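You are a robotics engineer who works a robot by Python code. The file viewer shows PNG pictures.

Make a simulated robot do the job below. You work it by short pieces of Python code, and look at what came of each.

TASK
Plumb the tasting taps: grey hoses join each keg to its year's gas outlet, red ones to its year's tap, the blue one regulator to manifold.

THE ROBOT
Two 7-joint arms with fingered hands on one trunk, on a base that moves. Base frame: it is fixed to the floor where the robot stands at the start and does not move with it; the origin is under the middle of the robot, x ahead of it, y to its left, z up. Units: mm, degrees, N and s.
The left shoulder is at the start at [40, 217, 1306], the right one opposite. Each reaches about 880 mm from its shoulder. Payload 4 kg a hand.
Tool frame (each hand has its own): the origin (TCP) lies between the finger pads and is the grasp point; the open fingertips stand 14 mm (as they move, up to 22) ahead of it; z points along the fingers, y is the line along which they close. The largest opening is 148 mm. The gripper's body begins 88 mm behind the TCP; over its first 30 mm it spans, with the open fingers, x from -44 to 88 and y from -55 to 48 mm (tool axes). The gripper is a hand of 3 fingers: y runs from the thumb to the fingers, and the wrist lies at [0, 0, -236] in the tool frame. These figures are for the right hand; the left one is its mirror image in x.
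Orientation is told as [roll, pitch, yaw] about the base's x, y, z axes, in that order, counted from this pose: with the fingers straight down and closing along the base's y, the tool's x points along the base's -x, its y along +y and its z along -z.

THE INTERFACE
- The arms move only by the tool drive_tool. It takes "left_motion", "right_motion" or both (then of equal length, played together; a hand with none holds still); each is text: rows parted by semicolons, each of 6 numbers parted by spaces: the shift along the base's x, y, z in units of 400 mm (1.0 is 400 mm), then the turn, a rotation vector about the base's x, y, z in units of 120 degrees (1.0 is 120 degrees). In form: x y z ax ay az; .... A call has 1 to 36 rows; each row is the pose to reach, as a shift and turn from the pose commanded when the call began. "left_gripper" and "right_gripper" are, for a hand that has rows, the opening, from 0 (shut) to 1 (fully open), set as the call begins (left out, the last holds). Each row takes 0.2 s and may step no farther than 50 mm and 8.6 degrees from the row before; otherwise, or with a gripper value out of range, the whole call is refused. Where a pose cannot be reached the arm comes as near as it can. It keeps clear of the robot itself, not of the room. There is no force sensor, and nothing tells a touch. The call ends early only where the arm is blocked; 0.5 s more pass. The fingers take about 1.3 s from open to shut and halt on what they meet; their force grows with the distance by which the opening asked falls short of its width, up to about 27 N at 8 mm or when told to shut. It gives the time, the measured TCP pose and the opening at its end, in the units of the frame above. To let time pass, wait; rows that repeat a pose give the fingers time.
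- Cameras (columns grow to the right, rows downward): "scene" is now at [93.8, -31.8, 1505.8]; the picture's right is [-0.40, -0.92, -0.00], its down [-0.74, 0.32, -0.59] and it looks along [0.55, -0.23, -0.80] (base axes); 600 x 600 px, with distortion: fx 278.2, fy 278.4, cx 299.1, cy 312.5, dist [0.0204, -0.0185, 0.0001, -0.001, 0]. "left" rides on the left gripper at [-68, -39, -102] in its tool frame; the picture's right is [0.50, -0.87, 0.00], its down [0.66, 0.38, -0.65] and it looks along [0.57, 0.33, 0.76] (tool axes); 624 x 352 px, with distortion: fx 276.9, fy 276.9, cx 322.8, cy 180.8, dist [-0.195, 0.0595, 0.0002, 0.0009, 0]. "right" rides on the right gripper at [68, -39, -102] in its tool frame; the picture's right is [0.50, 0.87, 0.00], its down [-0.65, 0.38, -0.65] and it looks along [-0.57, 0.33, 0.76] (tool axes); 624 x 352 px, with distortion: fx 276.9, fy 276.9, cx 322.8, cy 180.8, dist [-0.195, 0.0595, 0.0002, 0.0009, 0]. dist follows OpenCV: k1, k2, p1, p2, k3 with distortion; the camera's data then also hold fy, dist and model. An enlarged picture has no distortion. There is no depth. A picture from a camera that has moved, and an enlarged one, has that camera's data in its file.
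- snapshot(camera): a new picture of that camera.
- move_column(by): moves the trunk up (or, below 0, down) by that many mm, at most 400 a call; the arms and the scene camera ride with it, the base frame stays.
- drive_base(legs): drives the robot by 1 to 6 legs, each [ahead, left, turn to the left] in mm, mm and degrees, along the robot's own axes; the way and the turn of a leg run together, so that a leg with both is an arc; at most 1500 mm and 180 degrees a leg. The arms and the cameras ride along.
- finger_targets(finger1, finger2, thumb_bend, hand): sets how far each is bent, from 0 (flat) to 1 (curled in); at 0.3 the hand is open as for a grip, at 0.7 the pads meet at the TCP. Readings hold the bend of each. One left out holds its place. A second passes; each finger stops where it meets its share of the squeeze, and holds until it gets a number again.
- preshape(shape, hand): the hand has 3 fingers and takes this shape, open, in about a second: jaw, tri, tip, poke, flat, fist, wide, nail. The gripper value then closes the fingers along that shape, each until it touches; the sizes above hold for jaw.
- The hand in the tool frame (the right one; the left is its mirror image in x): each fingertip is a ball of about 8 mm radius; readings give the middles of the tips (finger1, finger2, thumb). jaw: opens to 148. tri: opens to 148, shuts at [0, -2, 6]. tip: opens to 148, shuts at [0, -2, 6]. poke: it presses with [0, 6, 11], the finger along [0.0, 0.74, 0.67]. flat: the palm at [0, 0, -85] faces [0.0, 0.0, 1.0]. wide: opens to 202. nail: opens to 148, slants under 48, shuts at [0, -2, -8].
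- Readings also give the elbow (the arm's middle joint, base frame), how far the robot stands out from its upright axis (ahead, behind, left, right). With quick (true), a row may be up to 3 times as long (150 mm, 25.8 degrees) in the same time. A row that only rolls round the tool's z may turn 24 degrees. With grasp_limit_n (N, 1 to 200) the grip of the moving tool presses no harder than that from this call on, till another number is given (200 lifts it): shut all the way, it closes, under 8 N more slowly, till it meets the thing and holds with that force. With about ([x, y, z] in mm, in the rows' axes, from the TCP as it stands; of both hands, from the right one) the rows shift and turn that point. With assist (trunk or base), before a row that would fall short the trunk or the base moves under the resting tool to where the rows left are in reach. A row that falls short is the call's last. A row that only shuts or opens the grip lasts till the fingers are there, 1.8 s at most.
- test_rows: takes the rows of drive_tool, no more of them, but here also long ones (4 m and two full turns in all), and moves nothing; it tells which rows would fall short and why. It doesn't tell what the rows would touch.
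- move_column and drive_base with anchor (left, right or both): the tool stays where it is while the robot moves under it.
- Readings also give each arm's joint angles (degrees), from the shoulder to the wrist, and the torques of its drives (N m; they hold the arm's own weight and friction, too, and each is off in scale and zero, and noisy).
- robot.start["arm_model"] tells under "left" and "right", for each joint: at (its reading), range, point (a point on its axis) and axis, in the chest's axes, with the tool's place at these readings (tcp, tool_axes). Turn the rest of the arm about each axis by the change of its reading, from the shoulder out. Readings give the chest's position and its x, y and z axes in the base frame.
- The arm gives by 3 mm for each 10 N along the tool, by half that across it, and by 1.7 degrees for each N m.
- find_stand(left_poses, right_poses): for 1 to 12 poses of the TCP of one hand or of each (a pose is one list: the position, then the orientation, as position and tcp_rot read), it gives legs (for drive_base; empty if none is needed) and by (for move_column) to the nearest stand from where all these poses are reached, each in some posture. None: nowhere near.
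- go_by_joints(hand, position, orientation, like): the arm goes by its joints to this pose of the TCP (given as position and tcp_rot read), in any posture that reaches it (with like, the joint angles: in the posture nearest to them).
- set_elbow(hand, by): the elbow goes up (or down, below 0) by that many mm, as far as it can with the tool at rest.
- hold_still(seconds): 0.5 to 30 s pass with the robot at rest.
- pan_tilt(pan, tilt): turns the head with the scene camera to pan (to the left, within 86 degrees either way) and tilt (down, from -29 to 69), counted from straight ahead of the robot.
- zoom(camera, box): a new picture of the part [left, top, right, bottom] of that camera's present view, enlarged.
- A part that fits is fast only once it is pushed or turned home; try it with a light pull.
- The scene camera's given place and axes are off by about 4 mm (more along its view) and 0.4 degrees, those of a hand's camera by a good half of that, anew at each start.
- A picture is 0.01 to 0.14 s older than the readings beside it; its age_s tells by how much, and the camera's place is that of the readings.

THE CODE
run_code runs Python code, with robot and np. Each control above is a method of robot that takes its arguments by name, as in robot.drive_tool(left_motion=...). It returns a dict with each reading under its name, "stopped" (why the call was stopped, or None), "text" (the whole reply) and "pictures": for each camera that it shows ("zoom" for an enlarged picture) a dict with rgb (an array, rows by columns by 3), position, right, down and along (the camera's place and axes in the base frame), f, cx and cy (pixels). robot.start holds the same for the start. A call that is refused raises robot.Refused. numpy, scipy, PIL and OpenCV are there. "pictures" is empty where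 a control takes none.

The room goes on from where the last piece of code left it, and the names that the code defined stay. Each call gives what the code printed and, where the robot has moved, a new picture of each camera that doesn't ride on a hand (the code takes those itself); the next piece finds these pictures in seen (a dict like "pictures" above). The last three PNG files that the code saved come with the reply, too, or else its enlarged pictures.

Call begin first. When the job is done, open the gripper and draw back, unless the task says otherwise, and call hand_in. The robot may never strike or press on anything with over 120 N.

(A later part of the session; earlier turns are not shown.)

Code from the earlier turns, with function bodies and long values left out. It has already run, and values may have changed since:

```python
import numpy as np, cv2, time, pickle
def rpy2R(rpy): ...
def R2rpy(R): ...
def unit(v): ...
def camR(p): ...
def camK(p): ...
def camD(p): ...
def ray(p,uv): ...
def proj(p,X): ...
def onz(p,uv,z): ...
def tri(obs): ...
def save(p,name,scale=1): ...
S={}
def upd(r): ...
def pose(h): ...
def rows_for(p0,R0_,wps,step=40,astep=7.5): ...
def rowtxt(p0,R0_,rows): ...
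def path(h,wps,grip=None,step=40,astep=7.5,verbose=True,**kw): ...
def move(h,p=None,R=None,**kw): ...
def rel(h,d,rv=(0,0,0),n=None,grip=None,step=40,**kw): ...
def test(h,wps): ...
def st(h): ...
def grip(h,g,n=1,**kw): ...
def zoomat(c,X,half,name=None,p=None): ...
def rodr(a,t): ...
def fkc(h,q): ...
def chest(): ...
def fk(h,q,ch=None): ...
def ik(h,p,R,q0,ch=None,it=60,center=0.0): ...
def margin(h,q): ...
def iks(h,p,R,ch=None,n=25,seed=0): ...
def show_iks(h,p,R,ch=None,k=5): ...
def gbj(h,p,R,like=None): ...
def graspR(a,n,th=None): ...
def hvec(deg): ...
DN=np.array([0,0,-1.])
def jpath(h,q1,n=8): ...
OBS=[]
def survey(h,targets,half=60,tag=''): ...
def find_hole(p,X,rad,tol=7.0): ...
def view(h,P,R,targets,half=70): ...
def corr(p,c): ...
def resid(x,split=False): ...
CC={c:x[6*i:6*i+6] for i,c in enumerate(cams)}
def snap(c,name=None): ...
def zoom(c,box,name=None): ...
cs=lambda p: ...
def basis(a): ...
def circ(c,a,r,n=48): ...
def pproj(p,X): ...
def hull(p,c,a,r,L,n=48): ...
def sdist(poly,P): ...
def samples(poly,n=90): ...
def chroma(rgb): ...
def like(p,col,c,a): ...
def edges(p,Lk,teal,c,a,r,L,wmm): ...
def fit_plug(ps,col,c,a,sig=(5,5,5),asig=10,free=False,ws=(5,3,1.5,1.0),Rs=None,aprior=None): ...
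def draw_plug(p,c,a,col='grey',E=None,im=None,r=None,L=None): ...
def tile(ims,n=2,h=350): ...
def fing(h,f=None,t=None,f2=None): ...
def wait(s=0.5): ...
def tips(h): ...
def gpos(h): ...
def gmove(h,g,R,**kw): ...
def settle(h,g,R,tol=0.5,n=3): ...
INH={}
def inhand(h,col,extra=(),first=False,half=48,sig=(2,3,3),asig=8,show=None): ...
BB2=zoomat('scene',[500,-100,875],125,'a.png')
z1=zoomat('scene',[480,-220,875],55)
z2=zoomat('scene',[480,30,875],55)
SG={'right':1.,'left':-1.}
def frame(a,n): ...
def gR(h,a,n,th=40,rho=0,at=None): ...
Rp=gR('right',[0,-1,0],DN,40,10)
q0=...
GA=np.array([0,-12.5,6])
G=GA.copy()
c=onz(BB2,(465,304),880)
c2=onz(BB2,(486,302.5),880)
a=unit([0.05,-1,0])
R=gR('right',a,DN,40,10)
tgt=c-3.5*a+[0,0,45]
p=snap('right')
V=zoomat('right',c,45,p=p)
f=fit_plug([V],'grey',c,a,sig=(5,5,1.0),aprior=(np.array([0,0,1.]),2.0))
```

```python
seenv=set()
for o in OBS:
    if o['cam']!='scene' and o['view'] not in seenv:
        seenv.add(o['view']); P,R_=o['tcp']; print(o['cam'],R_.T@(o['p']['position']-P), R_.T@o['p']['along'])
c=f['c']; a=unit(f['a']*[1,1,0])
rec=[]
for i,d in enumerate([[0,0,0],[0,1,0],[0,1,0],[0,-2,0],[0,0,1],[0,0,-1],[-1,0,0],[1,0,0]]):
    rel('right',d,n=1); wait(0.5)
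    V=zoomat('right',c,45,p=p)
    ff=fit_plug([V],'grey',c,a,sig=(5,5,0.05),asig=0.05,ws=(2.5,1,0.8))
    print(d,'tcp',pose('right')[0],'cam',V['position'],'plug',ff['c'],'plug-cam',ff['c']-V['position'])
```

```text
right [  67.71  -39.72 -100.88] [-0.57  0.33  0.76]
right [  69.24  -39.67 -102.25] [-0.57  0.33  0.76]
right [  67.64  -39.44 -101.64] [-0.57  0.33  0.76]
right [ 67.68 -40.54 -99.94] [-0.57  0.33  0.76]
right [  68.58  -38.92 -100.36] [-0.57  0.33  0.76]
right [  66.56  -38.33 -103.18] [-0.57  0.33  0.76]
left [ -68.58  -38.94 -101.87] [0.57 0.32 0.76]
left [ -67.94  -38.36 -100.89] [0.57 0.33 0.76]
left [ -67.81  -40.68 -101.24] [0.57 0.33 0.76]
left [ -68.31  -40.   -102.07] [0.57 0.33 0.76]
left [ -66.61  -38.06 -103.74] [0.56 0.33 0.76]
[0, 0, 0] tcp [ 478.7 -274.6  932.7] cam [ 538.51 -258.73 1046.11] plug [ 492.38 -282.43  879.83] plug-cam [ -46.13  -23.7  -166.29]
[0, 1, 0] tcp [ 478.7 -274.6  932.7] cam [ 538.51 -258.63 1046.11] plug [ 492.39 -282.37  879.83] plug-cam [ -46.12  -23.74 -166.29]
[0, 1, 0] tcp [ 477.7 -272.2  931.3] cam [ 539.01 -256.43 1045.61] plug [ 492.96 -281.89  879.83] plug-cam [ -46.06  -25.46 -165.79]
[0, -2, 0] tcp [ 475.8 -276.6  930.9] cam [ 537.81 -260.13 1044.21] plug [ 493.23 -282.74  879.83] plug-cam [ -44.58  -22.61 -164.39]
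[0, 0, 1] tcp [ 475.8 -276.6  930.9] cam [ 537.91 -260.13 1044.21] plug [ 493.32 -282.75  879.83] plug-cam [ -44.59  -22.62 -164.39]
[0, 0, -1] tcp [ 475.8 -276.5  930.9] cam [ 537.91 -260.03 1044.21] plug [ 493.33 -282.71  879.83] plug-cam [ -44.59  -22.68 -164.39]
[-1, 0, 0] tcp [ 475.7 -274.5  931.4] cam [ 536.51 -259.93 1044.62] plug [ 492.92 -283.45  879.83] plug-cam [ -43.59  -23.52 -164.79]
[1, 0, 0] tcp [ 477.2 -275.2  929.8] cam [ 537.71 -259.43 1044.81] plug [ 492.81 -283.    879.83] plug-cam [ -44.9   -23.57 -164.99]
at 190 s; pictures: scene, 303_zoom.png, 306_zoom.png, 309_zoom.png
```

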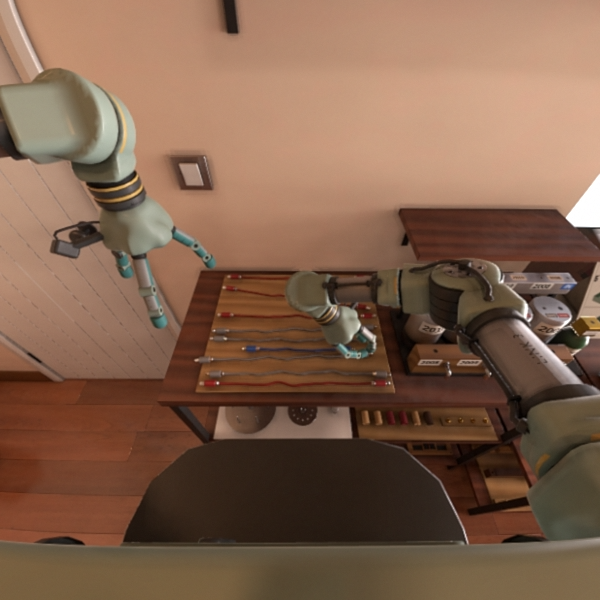

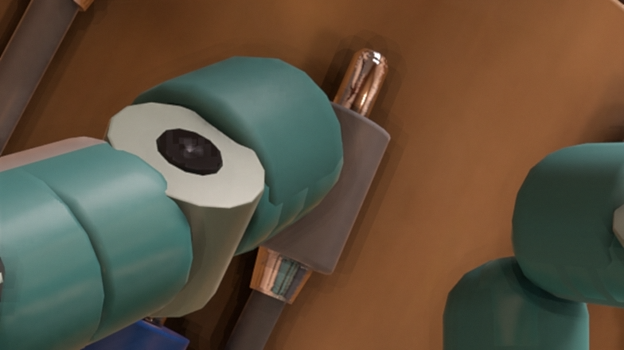

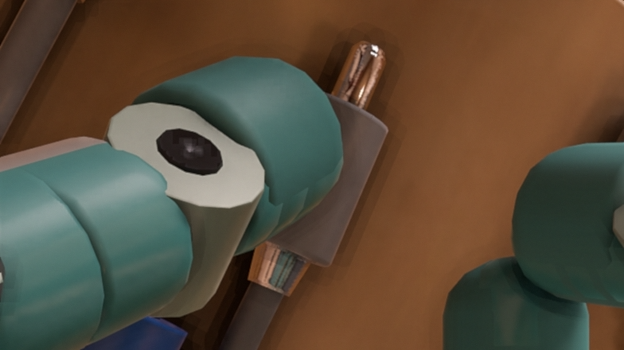

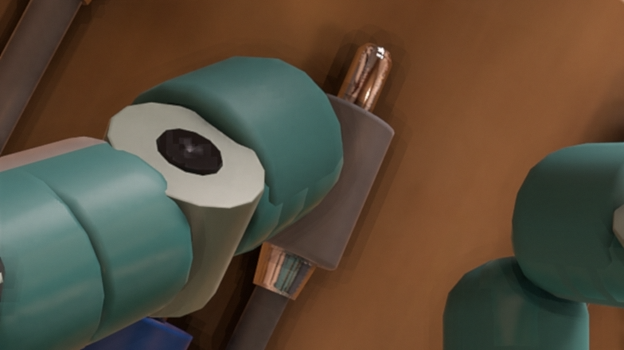

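```python
MT={}
offs=[];Rs_=[]
sv=set()
for o in OBS:
    if o['cam']!='scene' and o['view'] not in sv:
        sv.add(o['view']); P,R_=o['tcp']; m=np.diag([SG[o['cam']],1,1])
        offs.append(m@R_.T@(o['p']['position']-P)); Rs_.append(m@R_.T@o['p']['along'])
print(np.mean(offs,0),np.mean(Rs_,0)*1000)
al=np.mean(Rs_,0); sa=np.hypot(al[0],al[1]); al=np.array([-sa*np.cos(np.pi/6),sa*0.5,al[2]]); al=unit(al)
rt=np.array([0.5,np.sqrt(3)/2,0]); MT['right']=(np.array([67.9,-39.2,-101.7]),np.array([rt,np.cross(al,rt),al]))
all_=al*[-1,1,1]; rtl=np.array([0.5,-np.sqrt(3)/2,0]); MT['left']=(np.array([-67.9,-39.2,-101.7]),np.array([rtl,np.cross(all_,rtl),all_]))
CP={}
def fin(c,raw):
    p=corr(raw,CC[c])
    if c!='scene':
        R_=camR(raw).T@MT[c][1]; P=np.array(raw['position'])-R_@MT[c][0]; p['tcp']=(P,R_); CP[c]=(P,R_,list(S[c+'_position']))
    return p
def snap(c,name=None):
    p=fin(c,robot.snapshot(camera=c)['pictures'][c])
    if name: save(p,name)
    return p
def zoom(c,box,name=None):
    p=fin(c,robot.zoom(camera=c,box=[float(b) for b in box])['pictures']['zoom'])
    if name: save(p,name)
    return p
def pose(h):
    if h in CP and CP[h][2]==list(S[h+'_position']): return CP[h][0].copy(),CP[h][1].copy()
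    return np.array(S[h+'_position'],float), rpy2R(S[h+'_tcp_rot'])
def zoomt(h,Xt,half):
    # zoom of a hand camera around a point given in its tool frame
    q=dict(position=MT[h][0],right=MT[h][1][0],down=MT[h][1][1],along=MT[h][1][2],f=276.9,cx=322.8,cy=180.8,dist=np.array([-0.195,0.0595,0.0002,0.0009,0]))
    return zoomat(h,Xt,half,p=q)
c=np.array([492.8,-282.7,880]); R=gR('right',a,DN,40,10); g=c-3.5*a
V=zoomt('right',G,60); print(pose('right')[0],S['right_position'],R2rpy(pose('right')[1]),S['right_tcp_rot'])
gmove('right',g+[0,0,14],R,step=12); wait(); V1=zoomt('right',G,60); print(gpos('right')-g)
gmove('right',g+[0,0,1.0],R,step=4); wait(); V2=zoomt('right',G,60); print(gpos('right')-g,tips('right'))
Zs=zoomat('scene',c,35)
save(tile([draw_plug(V1,c,a),draw_plug(V2,c,a),Zs['rgb']]),'a.png')
```

```text
[  67.88  -39.33 -101.64] [-566.05  326.22  757.11]
[ 477.14 -275.29  930.52] [477.2, -275.2, 929.8] [ 13.11  39.17 101.17] [13.2, 39.2, 101.2]
right at [ 479.1 -277.2  900.6] rpy [ 13.3  39.3 101.2] err [-1.88 -1.35 -0.1 ] 0.3 gap 23.8
[-1.52 -1.13 13.62]
right at [ 482.6 -276.9  889.2] rpy [ 12.4  39.5 100.2] err [ 1.62 -1.05  1.5 ] 0.5 gap 23.1
[ 0.58 -1.23  1.63] [[  8.3   4.9   5.9]
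 [ -7.3   3.3   6.1]
 [ -0.2 -32.3   4.7]]
at 193 s; pictures: scene, a.png
```

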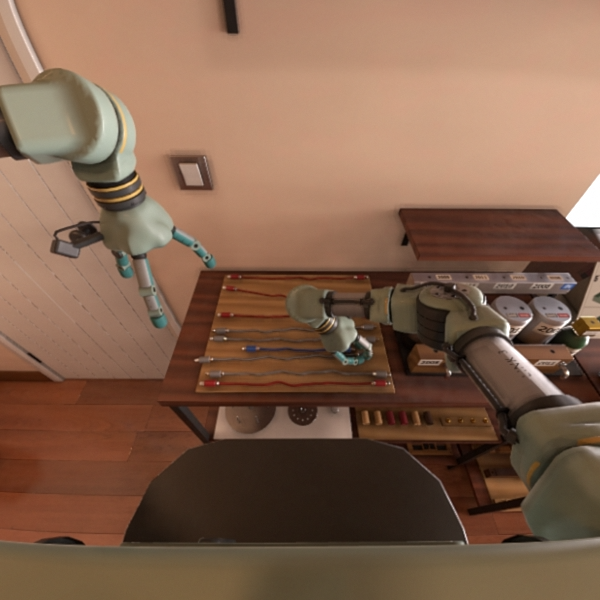

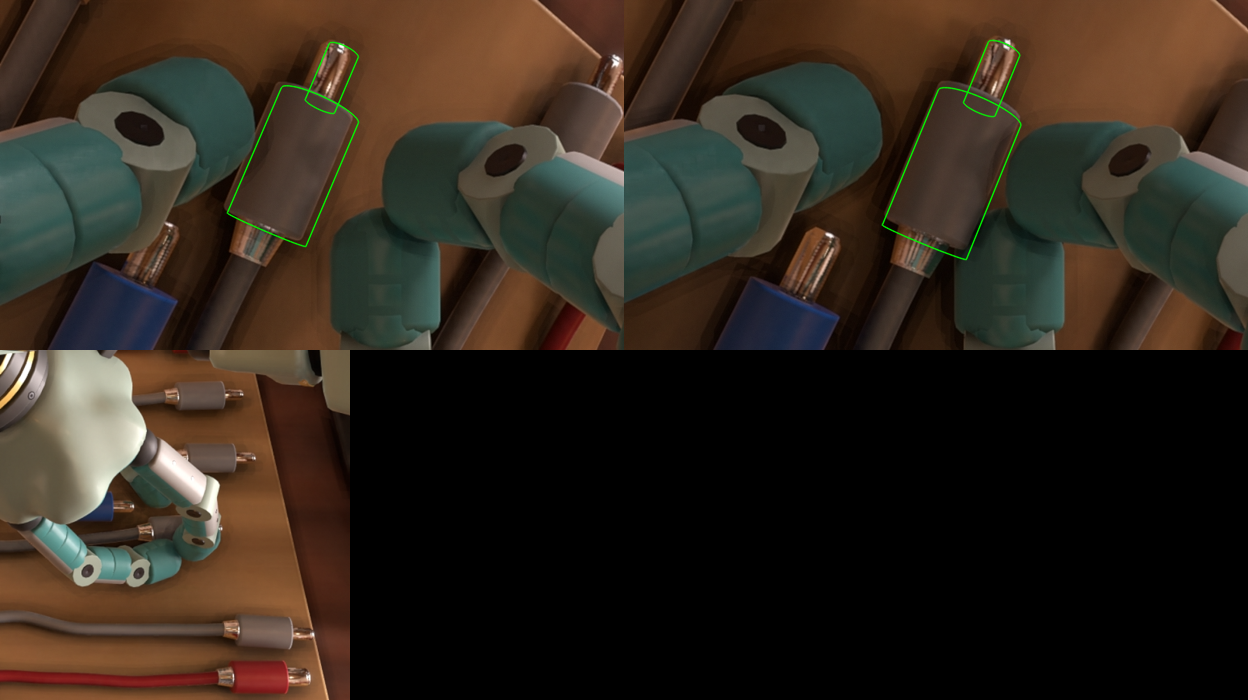

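```python
def inhand(h,col,extra=(),first=False,half=52,sig=(3,2,3),asig=8,th=40,use=False,quiet=False):
    tp=tips(h)
    if first or h not in INH:
        t=np.radians(th); at=np.array([SG[h]*np.cos(t),0,np.sin(t)])
        m=((tp[0]+tp[1])/2+tp[2])/2; INH[h]=(m+3.5*at,at)
    ct,at=INH[h]
    ps=[zoomt(h,ct+4*at,half)]; P,R=ps[0]['tcp']; c=P+R@ct; a=R@at
    for e in extra: ps.append(zoomat(e,c,20 if e=='scene' else 30))
    f=fit_plug(ps if use else ps[:1],col,c,a,sig=sig,asig=asig,Rs=R,ws=(4,2.5,1.2,0.8))
    if len(f['E'][0])>=12: INH[h]=(R.T@(f['c']-P),R.T@f['a'])
    else: print('FEW EDGES')
    ct,at=INH[h]
    if not quiet: print(h,'in hand c',ct,'theta %.1f side %.1f'%(np.degrees(np.arctan2(at[2],SG[h]*at[0])),np.degrees(np.arcsin(at[1]))),f['info'],'tips',tp.ravel())
    return [draw_plug(p,f['c'],f['a'],col,f['E'][i] if i<len(f['E']) else None) for i,p in enumerate(ps)]
fing('right',t=0.72); wait(1); print(tips('right'),S['right_bend'])
ims=inhand('right','grey',['scene'],first=True)
rel('right',[0,0,30],n=4); wait()
ims+=inhand('right','grey',['scene'])
wait(3)
ims+=inhand('right','grey',['scene'])
save(tile(ims),'a.png')
```

```text
[[  8.3   4.9   5.9]
 [ -6.2   3.5   6.3]
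 [  0.2 -25.1   8.4]] [0.69, 0.7, 0.63]
right in hand c [ 1.64 -9.42 11.41] theta 36.1 side 0.0 [(22, 0.09)] tips [  8.3   4.9   5.9  -6.2   3.5   6.3   0.2 -25.1   8.4]
FEW EDGES
right in hand c [ 1.64 -9.42 11.41] theta 36.1 side 0.0 [(7, 0.19)] tips [  6.9   4.3   5.9  -7.1   3.8   5.5  -0.3 -22.7   8.4]
FEW EDGES
right in hand c [ 1.64 -9.42 11.41] theta 36.1 side 0.0 [(8, 0.2)] tips [  6.9   4.3   5.9  -7.1   3.8   5.5  -0.3 -22.7   8.4]
at 201 s; pictures: scene, a.png
```

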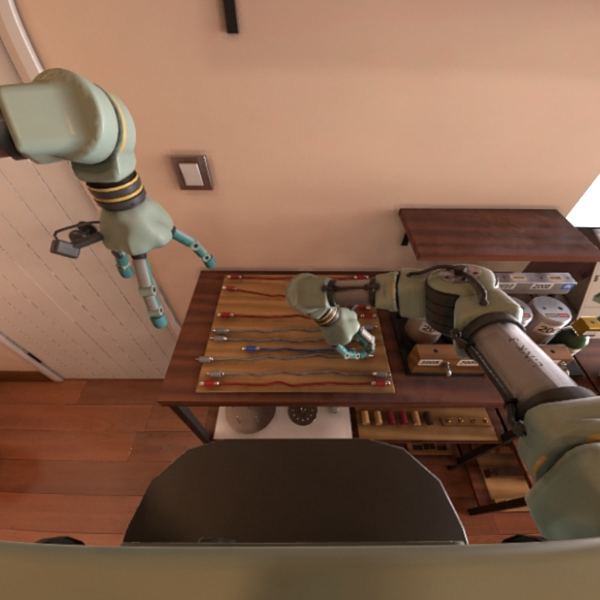

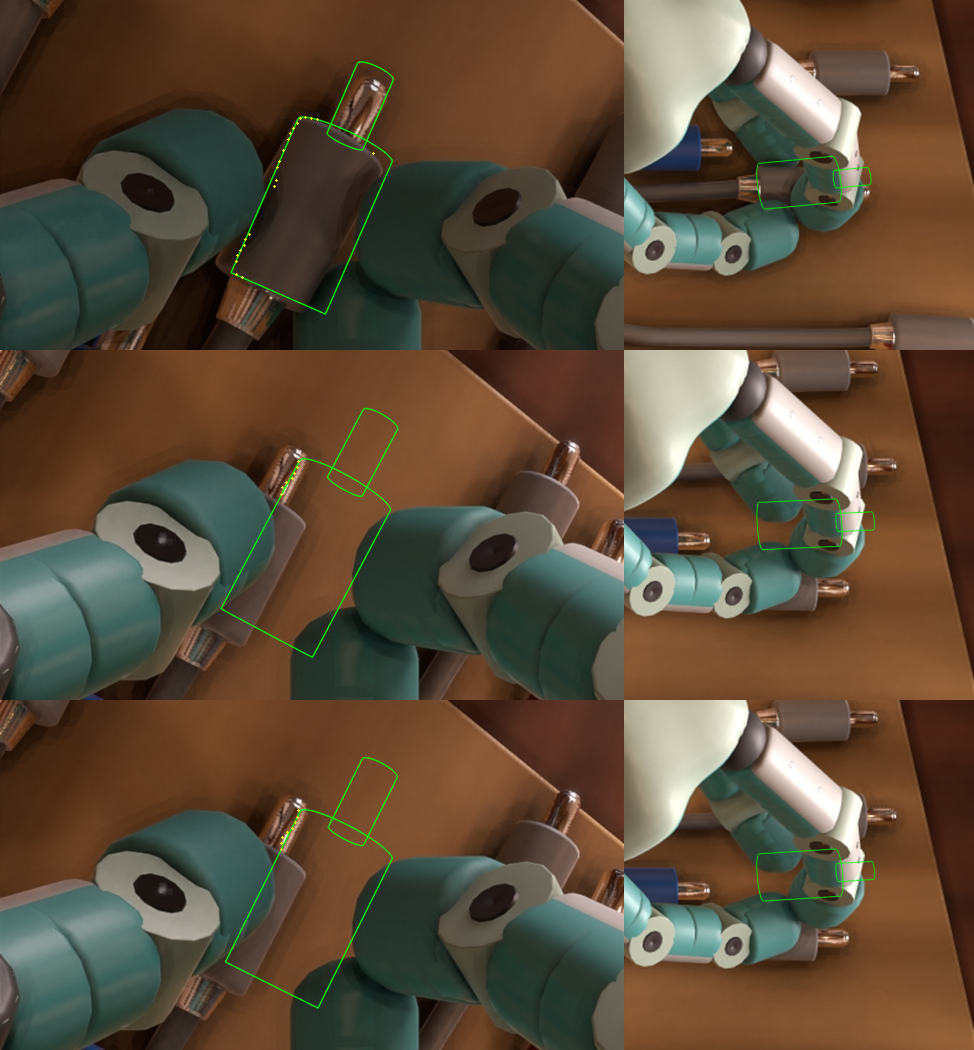

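```python
def lying(h,col,c,a,show=None):
    P,R_=pose(h); V=zoomt(h,R_.T@(c-P),42)
    f=fit_plug([V],col,c,a,sig=(5,5,1.0),aprior=(np.array([0,0,1.]),2.0))
    print('lying',f['c'],f['a'],f['info'])
    return f['c'],f['a'],draw_plug(V,f['c'],f['a'],col,f['E'][0])
def tipsw(h):
    P,R_=pose(h); return tips(h)@R_.T+P
fing('right',0.70,0.56); wait()
c,a,im=lying('right','grey',c,a); ims=[im]; a=unit(a*[1,1,0]); c[2]=880
R=gR('right',a,DN,40,2); g=c-3.0*a
gmove('right',g+[0,0,12],R,step=12); wait(); V1=zoomt('right',G,60); print(gpos('right')-g)
gmove('right',g+[0,0,0.3],R,step=4); wait(); V2=zoomt('right',G,60); print(gpos('right')-g,tips('right'),tipsw('right'))
save(tile(ims+[draw_plug(V1,c,a),draw_plug(V2,c,a)]),'a.png')
```

```text
lying [ 491.08 -284.22  879.3 ] [-0.05 -1.   -0.  ] [(65, 0.02)]
right at [ 477.3 -275.5  895.8] rpy [ 3.1 39.8 89.3] err [-1.79  1.28 -1.23] 0.4 gap 23.7
[-1.29  1.77 12.52]
right at [ 479.8 -275.6  884.9] rpy [ 2.5 40.1 88.8] err [ 0.71  1.18 -0.43] 0.2 gap 24.2
[0.13 0.73 0.09] [[  8.2   3.8   5.9]
 [ -5.8   4.1   5.4]
 [ -0.4 -34.1   5.5]] [[ 474.97 -285.92  886.01]
 [ 474.9  -274.89  877.37]
 [ 512.95 -280.9   879.49]]
at 206 s; pictures: scene, a.png
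```

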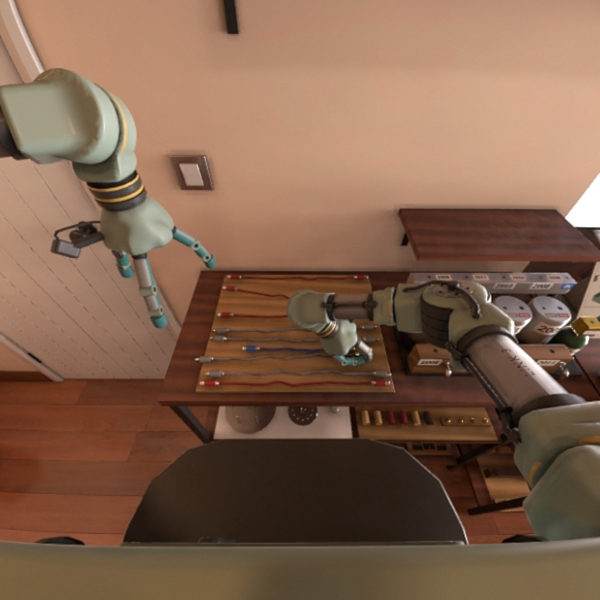

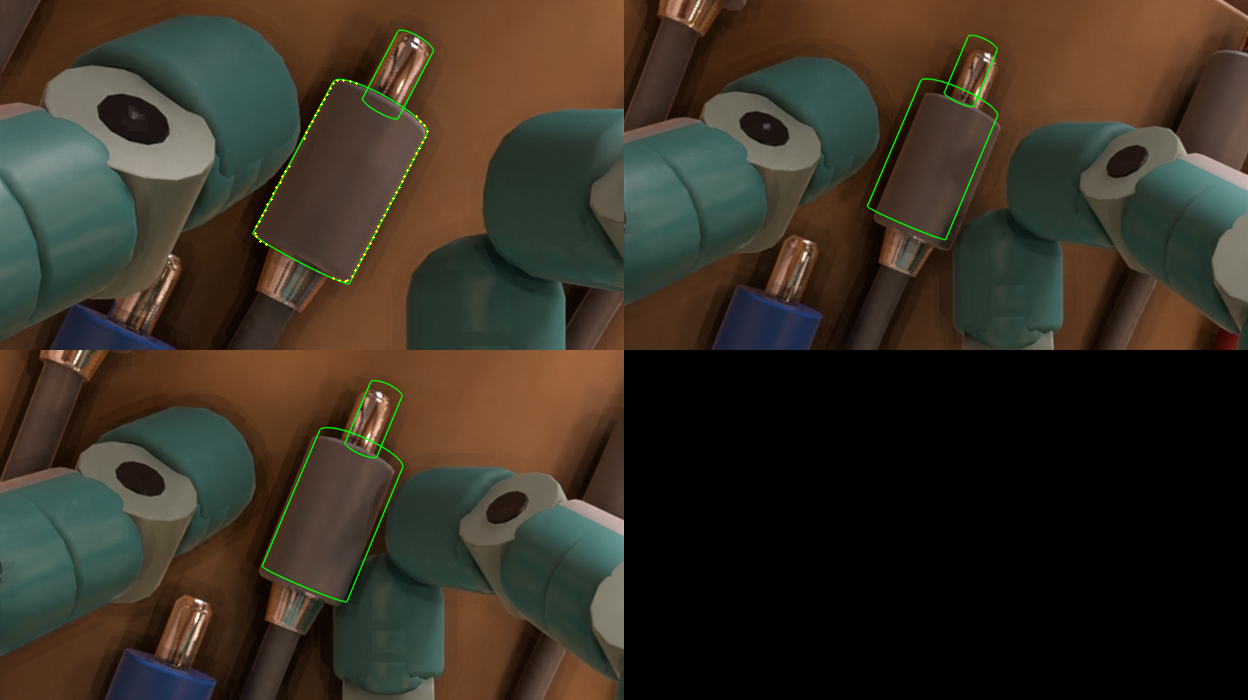

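```python
f=fit_plug([V1,V2],'grey',c,a,free=True); print({k:v for k,v in f.items() if k!='E'})
fing('right',t=0.62); wait(0.5); print(tips('right').ravel(),S['right_bend'])
fing('right',t=0.75); wait(1); print(tips('right').ravel(),S['right_bend'])
ims=inhand('right','grey',['scene'],first=True)
rel('right',[0,0,4],n=2); wait(); print(tips('right').ravel())
fing('right',t=0.75); wait(0.5); print(tips('right').ravel(),S['right_bend'])
rel('right',[0,0,25],n=4); wait()
ims+=inhand('right','grey',['scene'])
save(tile(ims),'a.png')
```

```text
{'c': array([ 490.75, -282.46,  881.84]), 'a': array([-0.02, -1.  ,  0.07]), 'r': np.float64(8.549110471725664), 'L': np.float64(24.99278232955426), 'info': [(35, 0.03), (34, 0.08)]}
[  7.6   1.9   6.5  -6.    0.9   6.5   0.4 -25.6   6.9] [0.7, 0.71, 0.62]
[  7.4   5.9   5.3  -7.5   7.4   5.2   0.7 -19.3   7.6] [0.7, 0.7, 0.65]
right in hand c [ 1.96 -6.35  9.34] theta 37.9 side -1.9 [(17, 0.05)] tips [  7.4   5.9   5.3  -7.5   7.4   5.2   0.7 -19.3   7.6]
[  7.1   2.7   6.7  -8.3   3.9   7.    0.1 -21.9   7.6]
[  7.1   4.5   7.1  -7.5   8.1   9.1   0.3 -14.9   8.5] [0.69, 0.67, 0.68]
FEW EDGES
right in hand c [ 1.96 -6.35  9.34] theta 37.9 side -1.9 [(4, 0.04)] tips [  8.3   8.1   6.9 -11.4   3.2   6.4  -0.2   0.4   0.9]
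at 216 s; pictures: scene, a.png
```

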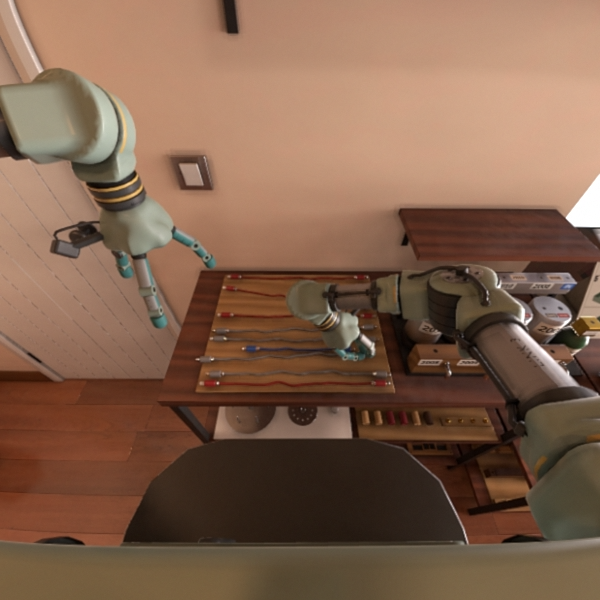

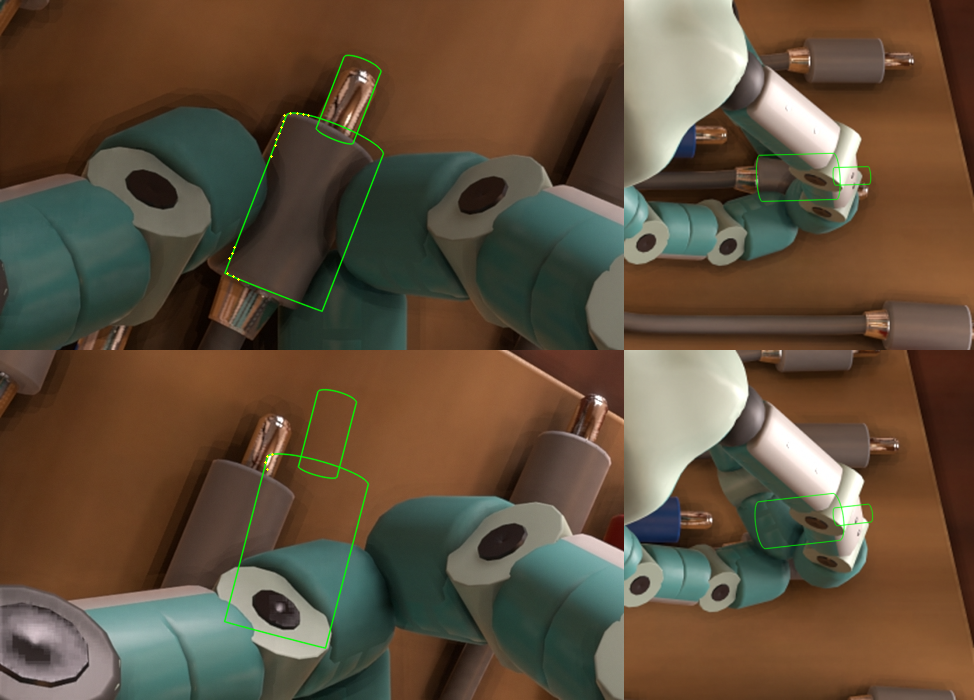

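```python
def gam(im,g=0.6): return (255*(im/255.)**g).astype(np.uint8)
fing('right',0.70,0.56); wait()
c,a,im=lying('right','grey',c,a)
c,a,im=lying('right','grey',c,a); ims=[im]; a=unit(a*[1,1,0]); c[2]=879.3
R=gR('right',a,DN,40,2); g=c-2.0*a
gmove('right',g+[0,0,12],R,step=12); wait(); V1=zoomt('right',G,50); print(gpos('right')-g)
gmove('right',g+[0,0,0.0],R,step=4); wait(); V2=zoomt('right',G,50); print(gpos('right')-g,tips('right').ravel(),tipsw('right')[:,2])
ims.append(gam(V2['rgb'])); LOG=[V1,V2]
fing('right',t=0.645); wait(1); V=zoomt('right',G,50); LOG.append(V); ims.append(gam(V['rgb'])); print(gpos('right')-g,tips('right').ravel(),S['right_bend'])
for dz in (4,6,15):
    rel('right',[0,0,dz],n=2); wait(); V=zoomt('right',G,50); LOG.append(V); ims.append(gam(V['rgb'])); print(gpos('right')-g,tips('right').ravel(),S['right_bend'])
save(tile(ims),'a.png')
```

```text
lying [ 493.12 -285.66  878.55] [-0.05 -1.   -0.02] [(69, 0.04)]
lying [ 493.06 -285.72  878.15] [-0.05 -1.   -0.02] [(69, 0.03)]
right at [ 481.4 -279.6  898. ] rpy [ 2.6 39.9 88.9] err [ 0.39 -0.3   1.67] 0.1 gap 23.7
[ 2.56 -1.02 12.17]
right at [ 478.5 -277.8  886.6] rpy [ 2.5 39.9 88.8] err [-2.51  1.5   2.27] 0.2 gap 23.4
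[-2.89  1.08  1.68] [  7.5   4.2   6.3  -5.6   3.5   6.2  -0.4 -34.    5.3] [886.12 877.79 880.53]
[-3.3   0.48  0.94] [  7.9   1.5   4.8  -7.9   0.6   4.2   0.1 -24.5   6.1] [0.7, 0.71, 0.62]
[-3.19  2.2   4.66] [  6.8   5.    5.6  -9.8   8.2   7.   -0.1 -12.7   2. ] [0.7, 0.67, 0.64]
[-2.26  0.47 10.82] [ 8.2  4.1  7.4 -6.7  4.4  7.   0.1 -7.  -1.1] [0.69, 0.7, 0.65]
[-2.51  0.44 25.25] [ 8.2  4.1  7.4 -6.7  4.4  7.   0.1 -7.  -1.1] [0.69, 0.7, 0.65]
at 228 s; pictures: scene, a.png
```

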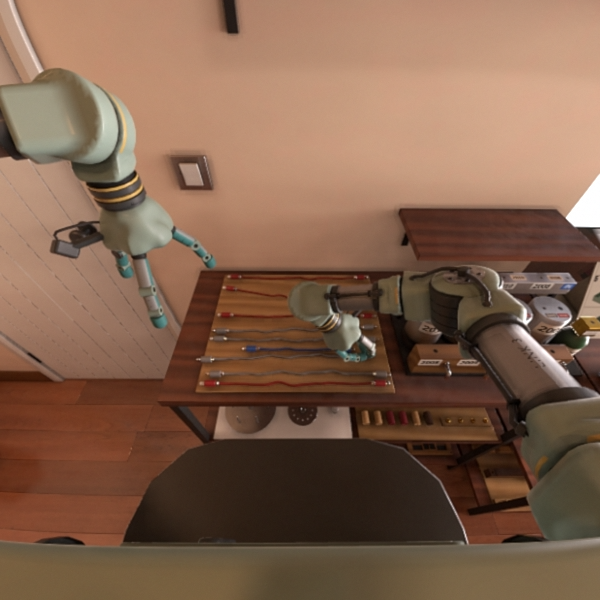

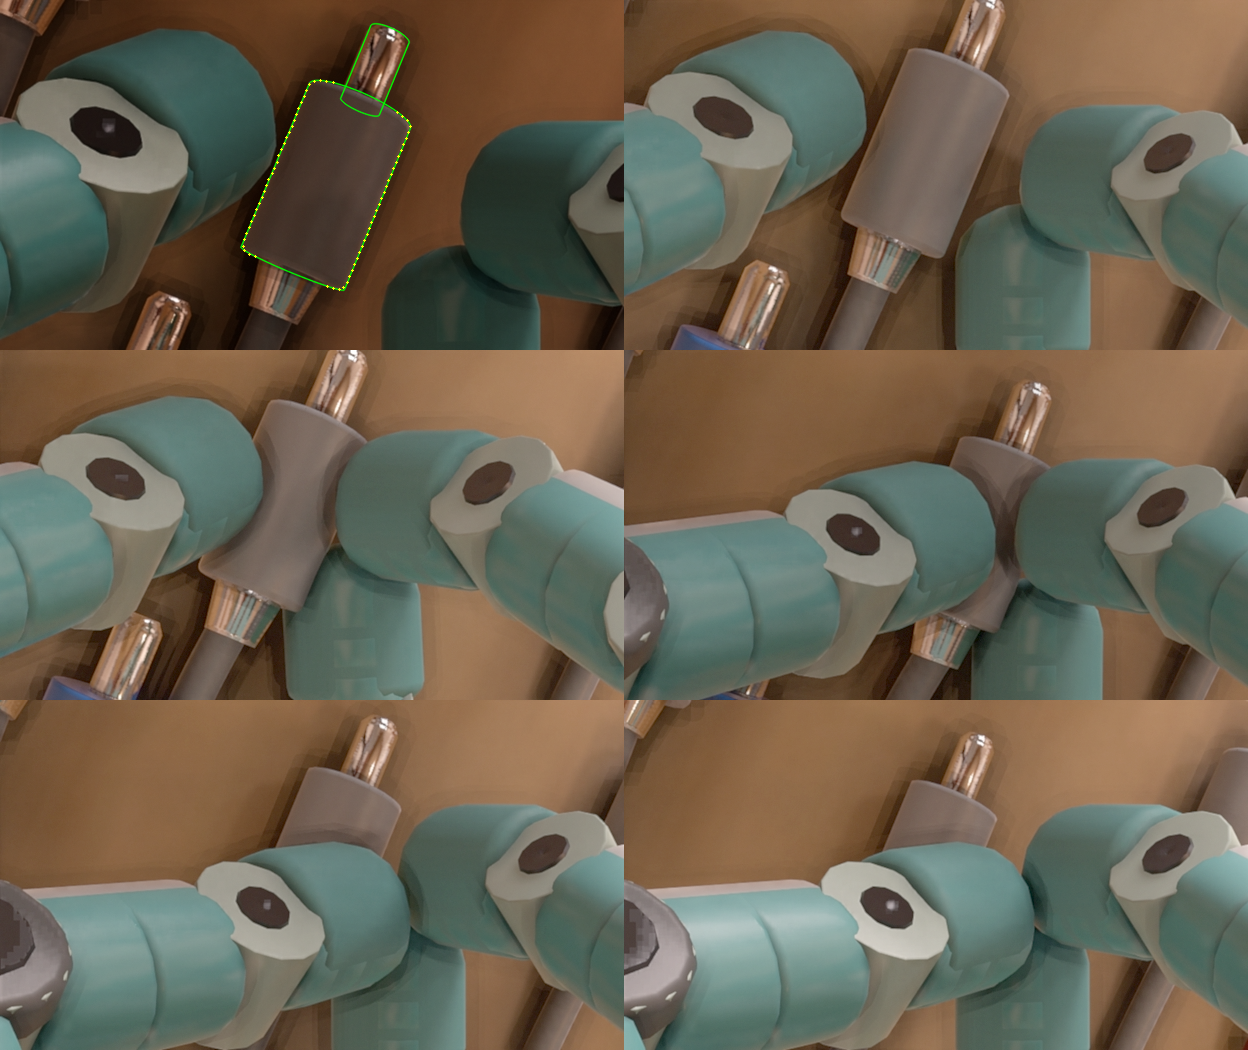

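```python
ZB=877.9
def limit(h,n): return rel(h,[0,0,0],n=1,grasp_limit_n=float(n))
fing('right',0.70,0.56); wait(); limit('right',8); print(S['right_shape'],tips('right').ravel())
c[2]=ZB
c,a,im=lying('right','grey',c,a)
c,a,im=lying('right','grey',c,a); ims=[im]; a=unit(a*[1,1,0]); c[2]=ZB
R=gR('right',a,DN,40,0); g=c-2.0*a
gmove('right',g+[0,0,12],R,step=12); wait(); V1=zoomt('right',G,50); e=gpos('right')-g; print(e)
rel('right',[-e[0]*0.6,-e[1]*0.6,-e[2]-0.5],n=4); wait(); V2=zoomt('right',G,50); print(gpos('right')-g,tips('right').ravel(),tipsw('right')[:,2])
e=gpos('right')-g
if e[2]>0.6:
    rel('right',[0,0,-e[2]],n=1); wait(); V2=zoomt('right',G,50); print(gpos('right')-g,tips('right').ravel(),tipsw('right')[:,2])
ims.append(gam(V2['rgb'])); LOG=[V1,V2]
fing('right',t=0.66); wait(1); V=zoomt('right',G,50); LOG.append(V); ims.append(gam(V['rgb'])); print(gpos('right')-g,tips('right').ravel(),S['right_bend'])
for dz in (5,6,15):
    rel('right',[0,0,dz],n=2); wait(); V=zoomt('right',G,50); LOG.append(V); ims.append(gam(V['rgb'])); print(gpos('right')-g,tips('right').ravel(),S['right_bend'])
save(tile(ims),'a.png')
```

```text
fingers [  8.2   4.1   7.4  -6.7   4.4   7.   -0.2 -34.2   5.7]
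lying [ 488.23 -287.49  878.67] [-0.05 -1.   -0.02] [(68, 0.02)]
lying [ 488.26 -287.46  878.8 ] [-0.04 -1.   -0.02] [(68, 0.03)]
right at [ 474.8 -280.6  895. ] rpy [-0.3 40.1 87.1] err [-1.23  0.46  0.5 ] 0.3 gap 23.8
[-0.53  0.65 12.8 ]
[-0.92  0.51  1.96] [  8.8   4.    6.8  -3.8   4.    5.3  -0.2 -34.2   5.7] [884.78 877.84 880.11]
[-0.94  0.79  1.45] [  8.8   4.    6.8  -3.1   3.6   4.2  -0.2 -34.2   5.7] [884.28 878.63 879.6 ]
[2.14 0.65 3.19] [  8.4   3.2   7.5  -6.4   2.8   4.9  -0.4 -29.2   9.5] [0.69, 0.71, 0.63]
[-0.4   0.58  5.48] [  8.4   3.2   7.5  -6.6   6.7   6.3  -0.4 -25.    9.8] [0.69, 0.7, 0.65]
[-0.7  -1.05  9.31] [  8.1   3.9   6.2  -6.9   3.9   5.5   0.  -21.9  10.2] [0.69, 0.7, 0.67]
[ 2.09  1.44 22.6 ] [  8.1   3.9   6.2  -6.9   3.9   5.5   0.  -21.9  10.2] [0.69, 0.7, 0.67]
at 241 s; pictures: scene, a.png
```

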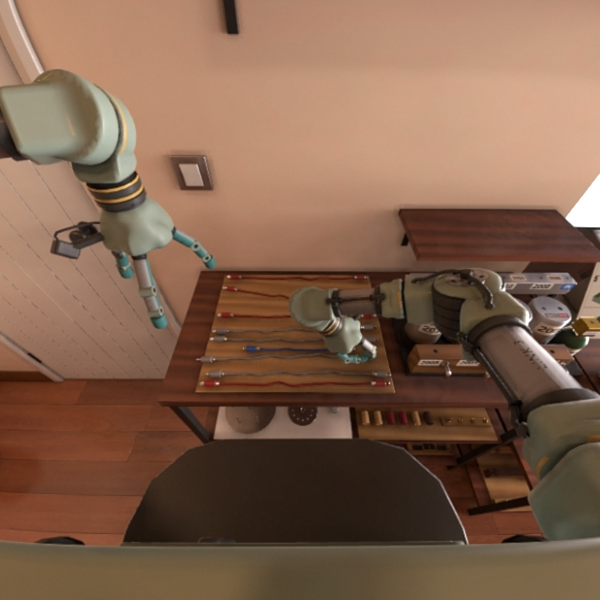

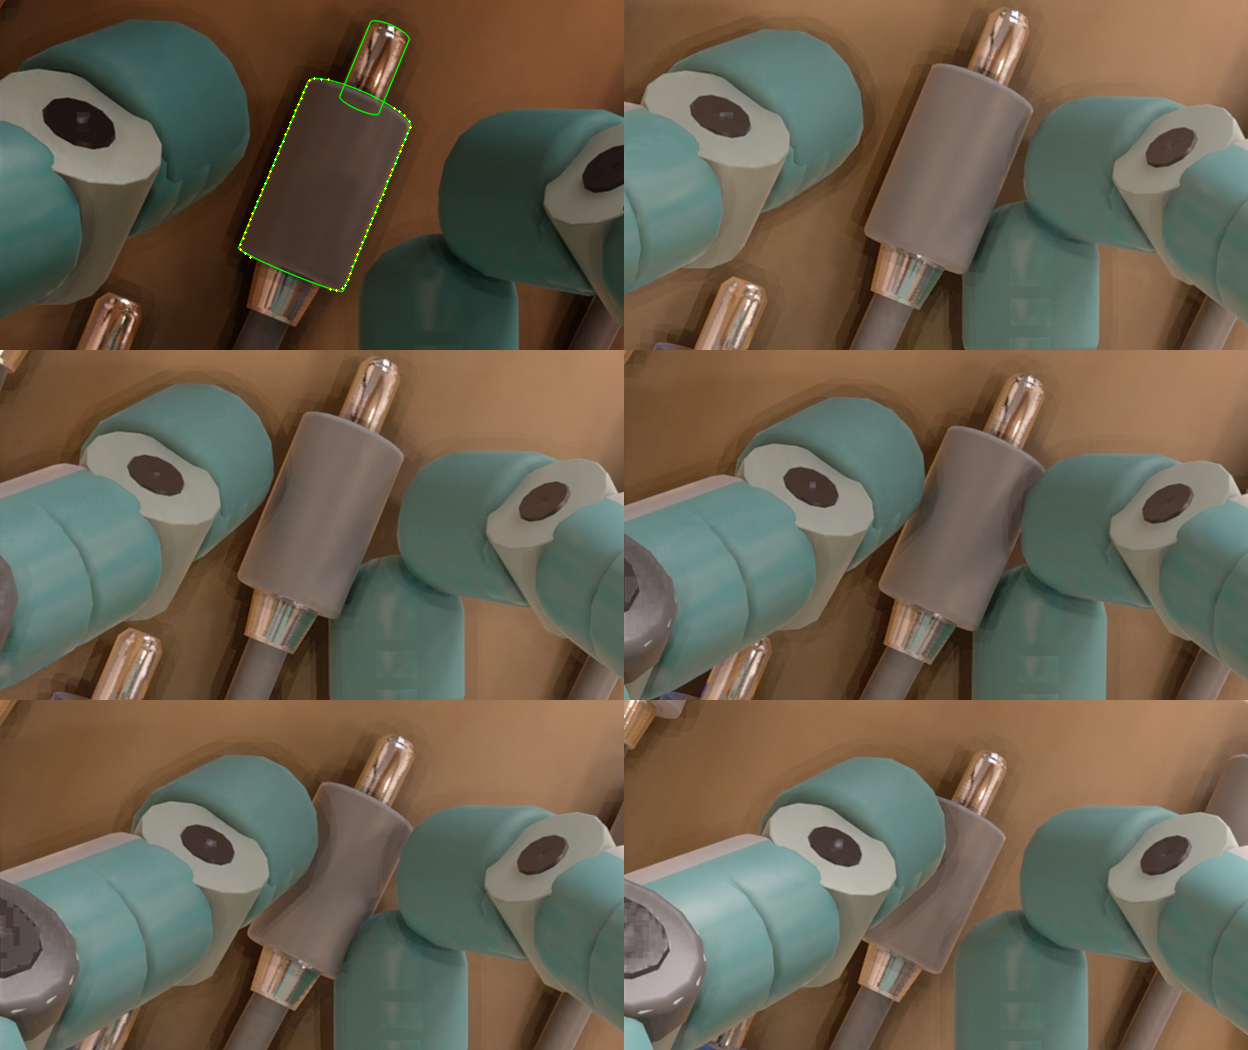

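```python
ZB=878.6
fing('right',0.70,0.57); wait(); limit('right',9)
c[2]=ZB
c,a,im=lying('right','grey',c,a); ims=[im]; a=unit(a*[1,1,0]); c[2]=ZB
R=gR('right',a,DN,35,0); g=c-2.0*a
gmove('right',g+[0,0,12],R,step=12); wait(); V1=zoomt('right',G,50); e=gpos('right')-g; print(e)
rel('right',[-e[0]*0.6,-e[1]*0.6,-e[2]+1.8],n=4); wait(); V2=zoomt('right',G,50); print(gpos('right')-g,tips('right').ravel(),tipsw('right')[:,2])
ims.append(gam(V2['rgb'])); LOG=[V1,V2]
fing('right',t=0.66); wait(1); V=zoomt('right',G,50); LOG.append(V); ims.append(gam(V['rgb'])); print(gpos('right')-g,tips('right').ravel(),S['right_bend'])
for dz in (5,6,15):
    rel('right',[0,0,dz],n=2); wait(); V=zoomt('right',G,50); LOG.append(V); ims.append(gam(V['rgb'])); print(gpos('right')-g,tips('right').ravel(),S['right_bend'])
save(tile(ims),'a.png')
```

```text
lying [ 487.88 -285.9   876.93] [-0.11 -0.99 -0.02] [(69, 0.07)]
right at [ 475.6 -280.1  898.4] rpy [-0.1 35.1 84. ] err [-0.42 -0.92  2.89] 0.2 gap 23.3
[ 0.82 -2.17 13.32]
[-3.84  0.37  1.58] [  8.1   3.9   6.2  -5.8   3.8   6.2   0.2 -32.9   6.4] [884.64 876.66 880.01]
[-1.4  -0.07  2.36] [  7.7   6.3   6.5  -7.3   5.2   6.   -0.2 -20.5   7. ] [0.69, 0.69, 0.65]
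[-4.16 -1.3   9.5 ] [  8.3   2.8   7.1 -10.8   8.2   8.5   0.1 -16.9   8.8] [0.69, 0.66, 0.67]
[-1.83 -0.95 11.85] [  5.4  -0.7   4.9 -15.1   5.5   9.   -1.3 -14.6   6. ] [0.71, 0.65, 0.66]
[-3.21 -0.58 27.5 ] [  5.4  -0.7   4.9 -15.3   2.7   9.    0.1 -15.8   6.1] [0.71, 0.64, 0.65]
at 255 s; pictures: scene, a.png
```

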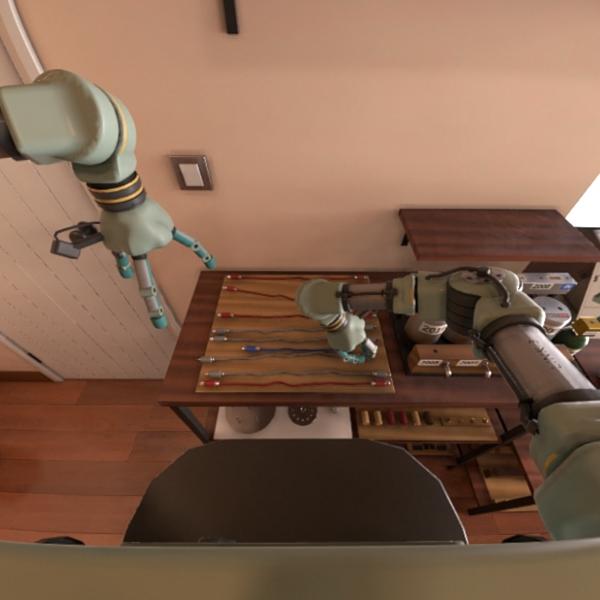

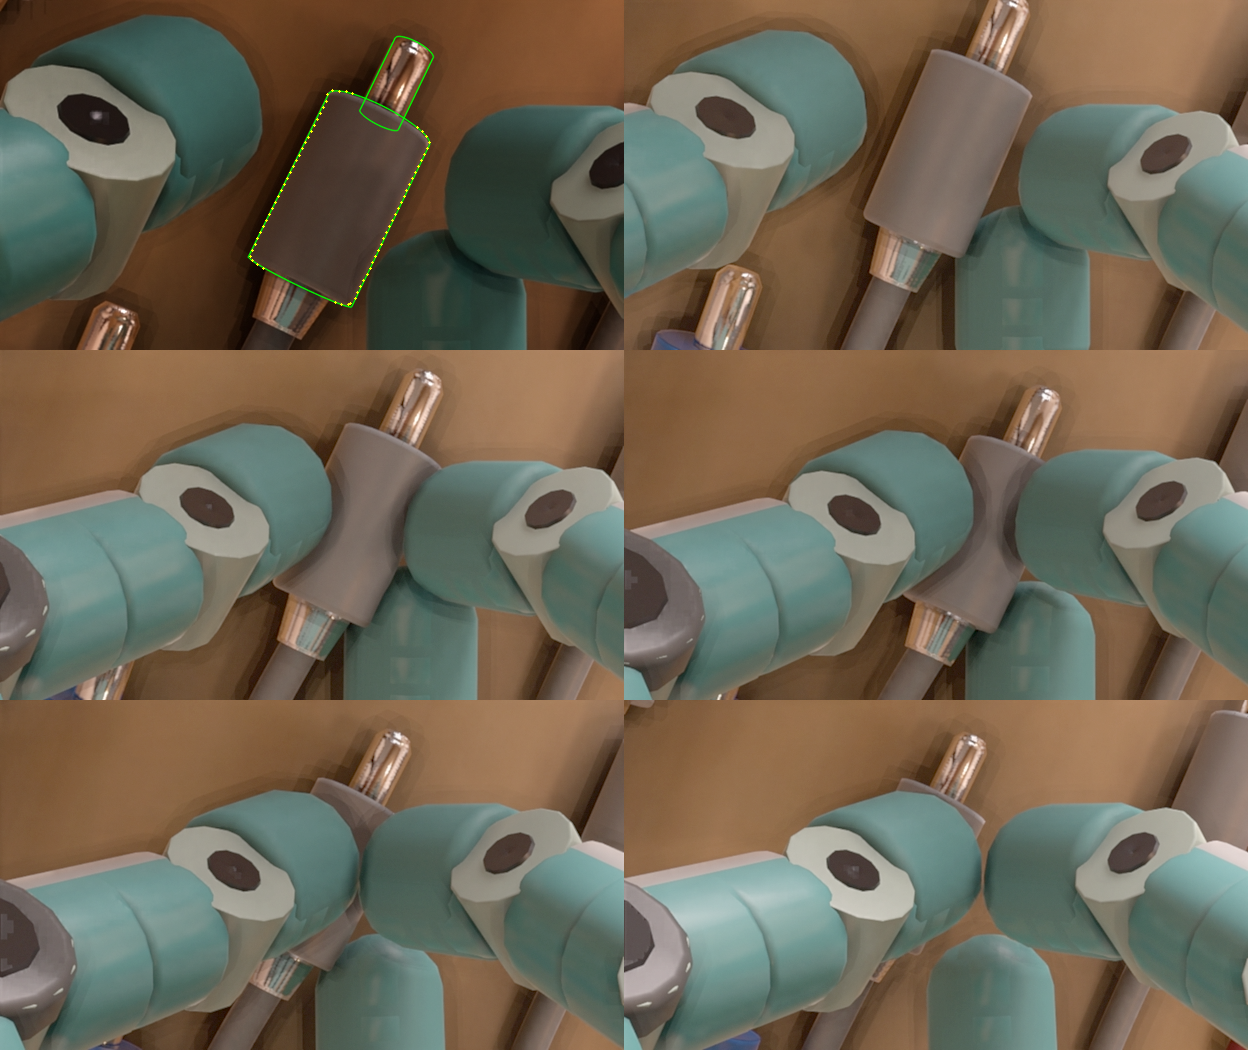

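```python
def bR(a,n,th=50):
    t=np.radians(th); a=unit(a);n=np.array(n,float);n=unit(n-a*(n@a))
    z=np.cos(t)*n+np.sin(t)*a; y=-np.cos(t)*a+np.sin(t)*n
    return np.array([np.cross(y,z),y,z]).T
limit('right',200)
fing('right',0.5,0.56); rel('right',[0,0,25]); fing('right',t=1.0); fing('right',0.63); wait(); print(tips('right').ravel())
G=np.array([0,9.3,6.]); TH=48
R=bR(a,DN,TH)
path('right',[(np.array([480,-285,960]),gR('right',a,DN,35,0)),(c+[0,0,70]-R@G,R),(c+[0,0,22]-R@G,R)]); wait(); st('right')
c,a,im=lying('right','grey',c,a); ims=[im]; a=unit(a*[1,1,0]); c[2]=ZB
save(tile(ims+[snap('right')['rgb']]),'a.png')
```

```text
[ 18.   10.5   6.7 -19.1  10.8   6.2   0.2  28.8 -37.9]
right at [ 488.2 -287.5  912.6] rpy [-48.2   0.1  -6. ] err [0.51 0.16 1.07] 0.2 gap 36.4
right [ 488.2 -287.6  912.3] [-48.1   0.1  -5.9] gap 36.4 q [82.0, 1.4, -127.8, 70.5, 126.1, -121.8, 30.4] elbow [395.1, -309.5, 1244.4]
lying [ 484.58 -285.36  878.54] [-0.14 -0.99 -0.  ] [(33, 0.02)]
at 265 s; pictures: scene, a.png
```

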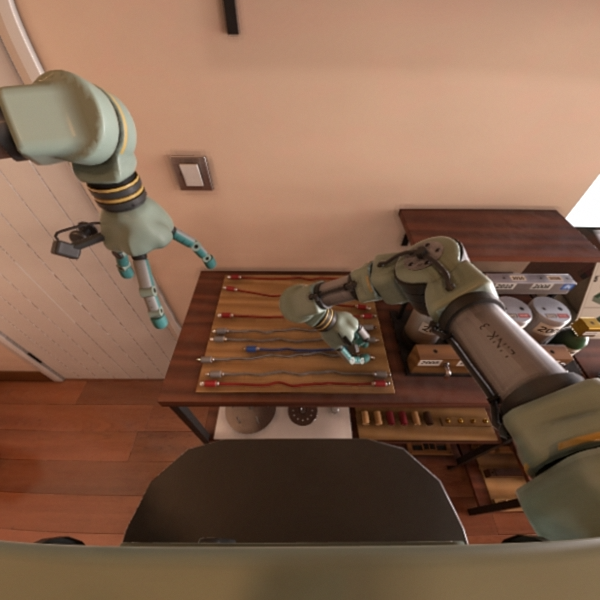

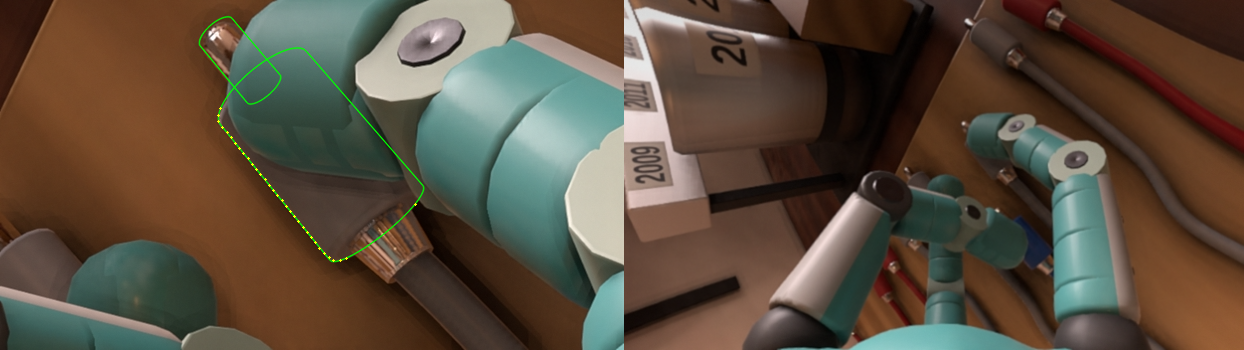

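```python
def inhand(h,col,extra=(),first=False,half=50,sig=(2,3,3),asig=8,use=False,quiet=False):
    tp=tips(h); m=(tp[0]+tp[1])/2
    if first or h not in INH:
        t=np.radians(TH); at=np.array([0,-np.cos(t),np.sin(t)]); INH[h]=(m+2*at,at)
    ct,at=INH[h]
    ps=[zoomt(h,ct+3*at,half)]; P,R=ps[0]['tcp']; c=P+R@ct; a=R@at
    for e in extra: ps.append(zoomat(e,c,20 if e=='scene' else 30))
    f=fit_plug(ps if use else ps[:1],col,c,a,sig=sig,asig=asig,Rs=R,ws=(4,2.5,1.2,0.8))
    if len(f['E'][0])>=12: INH[h]=(R.T@(f['c']-P),R.T@f['a'])
    else: print('FEW EDGES')
    ct,at=INH[h]; o=np.array([0,at[2],-at[1]]); global LASTP; LASTP=ps
    if not quiet: print(h,'in hand c',ct,'theta %.1f side %.1f out %.1f ax %.1f'%(np.degrees(np.arctan2(at[2],-at[1])),np.degrees(np.arcsin(at[0])),(ct-m)@o,(ct-m)@at),f['info'],'tips',tp[:2].ravel(),'sep %.1f'%np.linalg.norm(tp[0]-tp[1]))
    return [draw_plug(p,f['c'],f['a'],col,f['E'][i] if i<len(f['E']) else None,im=gam(p['rgb'],0.7)) for i,p in enumerate(ps)]
R=bR(a,DN,TH); g=c-1.5*a
gmove('right',g+[0,0,12],R,step=12); wait(); V1=zoomt('right',G,50); e=gpos('right')-g; print(e)
rel('right',[-e[0]*0.6,-e[1]*0.6,-e[2]-1.0],n=4); wait(); V2=zoomt('right',G,50); print(gpos('right')-g,tips('right').ravel(),tipsw('right')[:,2])
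e=gpos('right')-g
if e[2]>1.0:
    rel('right',[0,0,-e[2]],n=1); wait(); V2=zoomt('right',G,50); print(gpos('right')-g,tips('right').ravel(),tipsw('right')[:,2])
ims=[gam(V2['rgb']),zoomat('scene',c,25)['rgb']]
fing('right',0.70); wait(1)
ims+=inhand('right','grey',['scene'],first=True); print(gpos('right')-g,tipsw('right')[:,2])
rel('right',[0,0,30],n=5); wait()
ims+=inhand('right','grey',['scene'])
save(tile(ims),'a.png')
```

```text
right at [ 482.  -286.1  902. ] rpy [-48.1   0.1  -8.4] err [-2.54 -0.48  0.47] 0.2 gap 36.4
[-0.9  -0.29 13.46]
[-0.17 -1.07  0.23] [ 17.5  11.5   6.  -18.3  11.6   6.    0.2  28.8 -37.9] [877.2  877.1  893.53]
right in hand c [ 0.49  4.14 10.48] theta 48.4 side -1.3 out -0.3 ax 1.9 [(29, 0.03)] tips [ 13.2   5.5   9.2 -14.3   5.7   9.3] sep 27.5
[-0.15  0.38 -3.04] [876.26 876.04 890.35]
right in hand c [ 0.4   2.68 13.02] theta 45.6 side 0.5 out 0.8 ax 2.2 [(31, 0.04)] tips [ 13.1   3.9  11.2 -13.9   3.4  10.5] sep 27.0
at 272 s; pictures: scene, a.png
```

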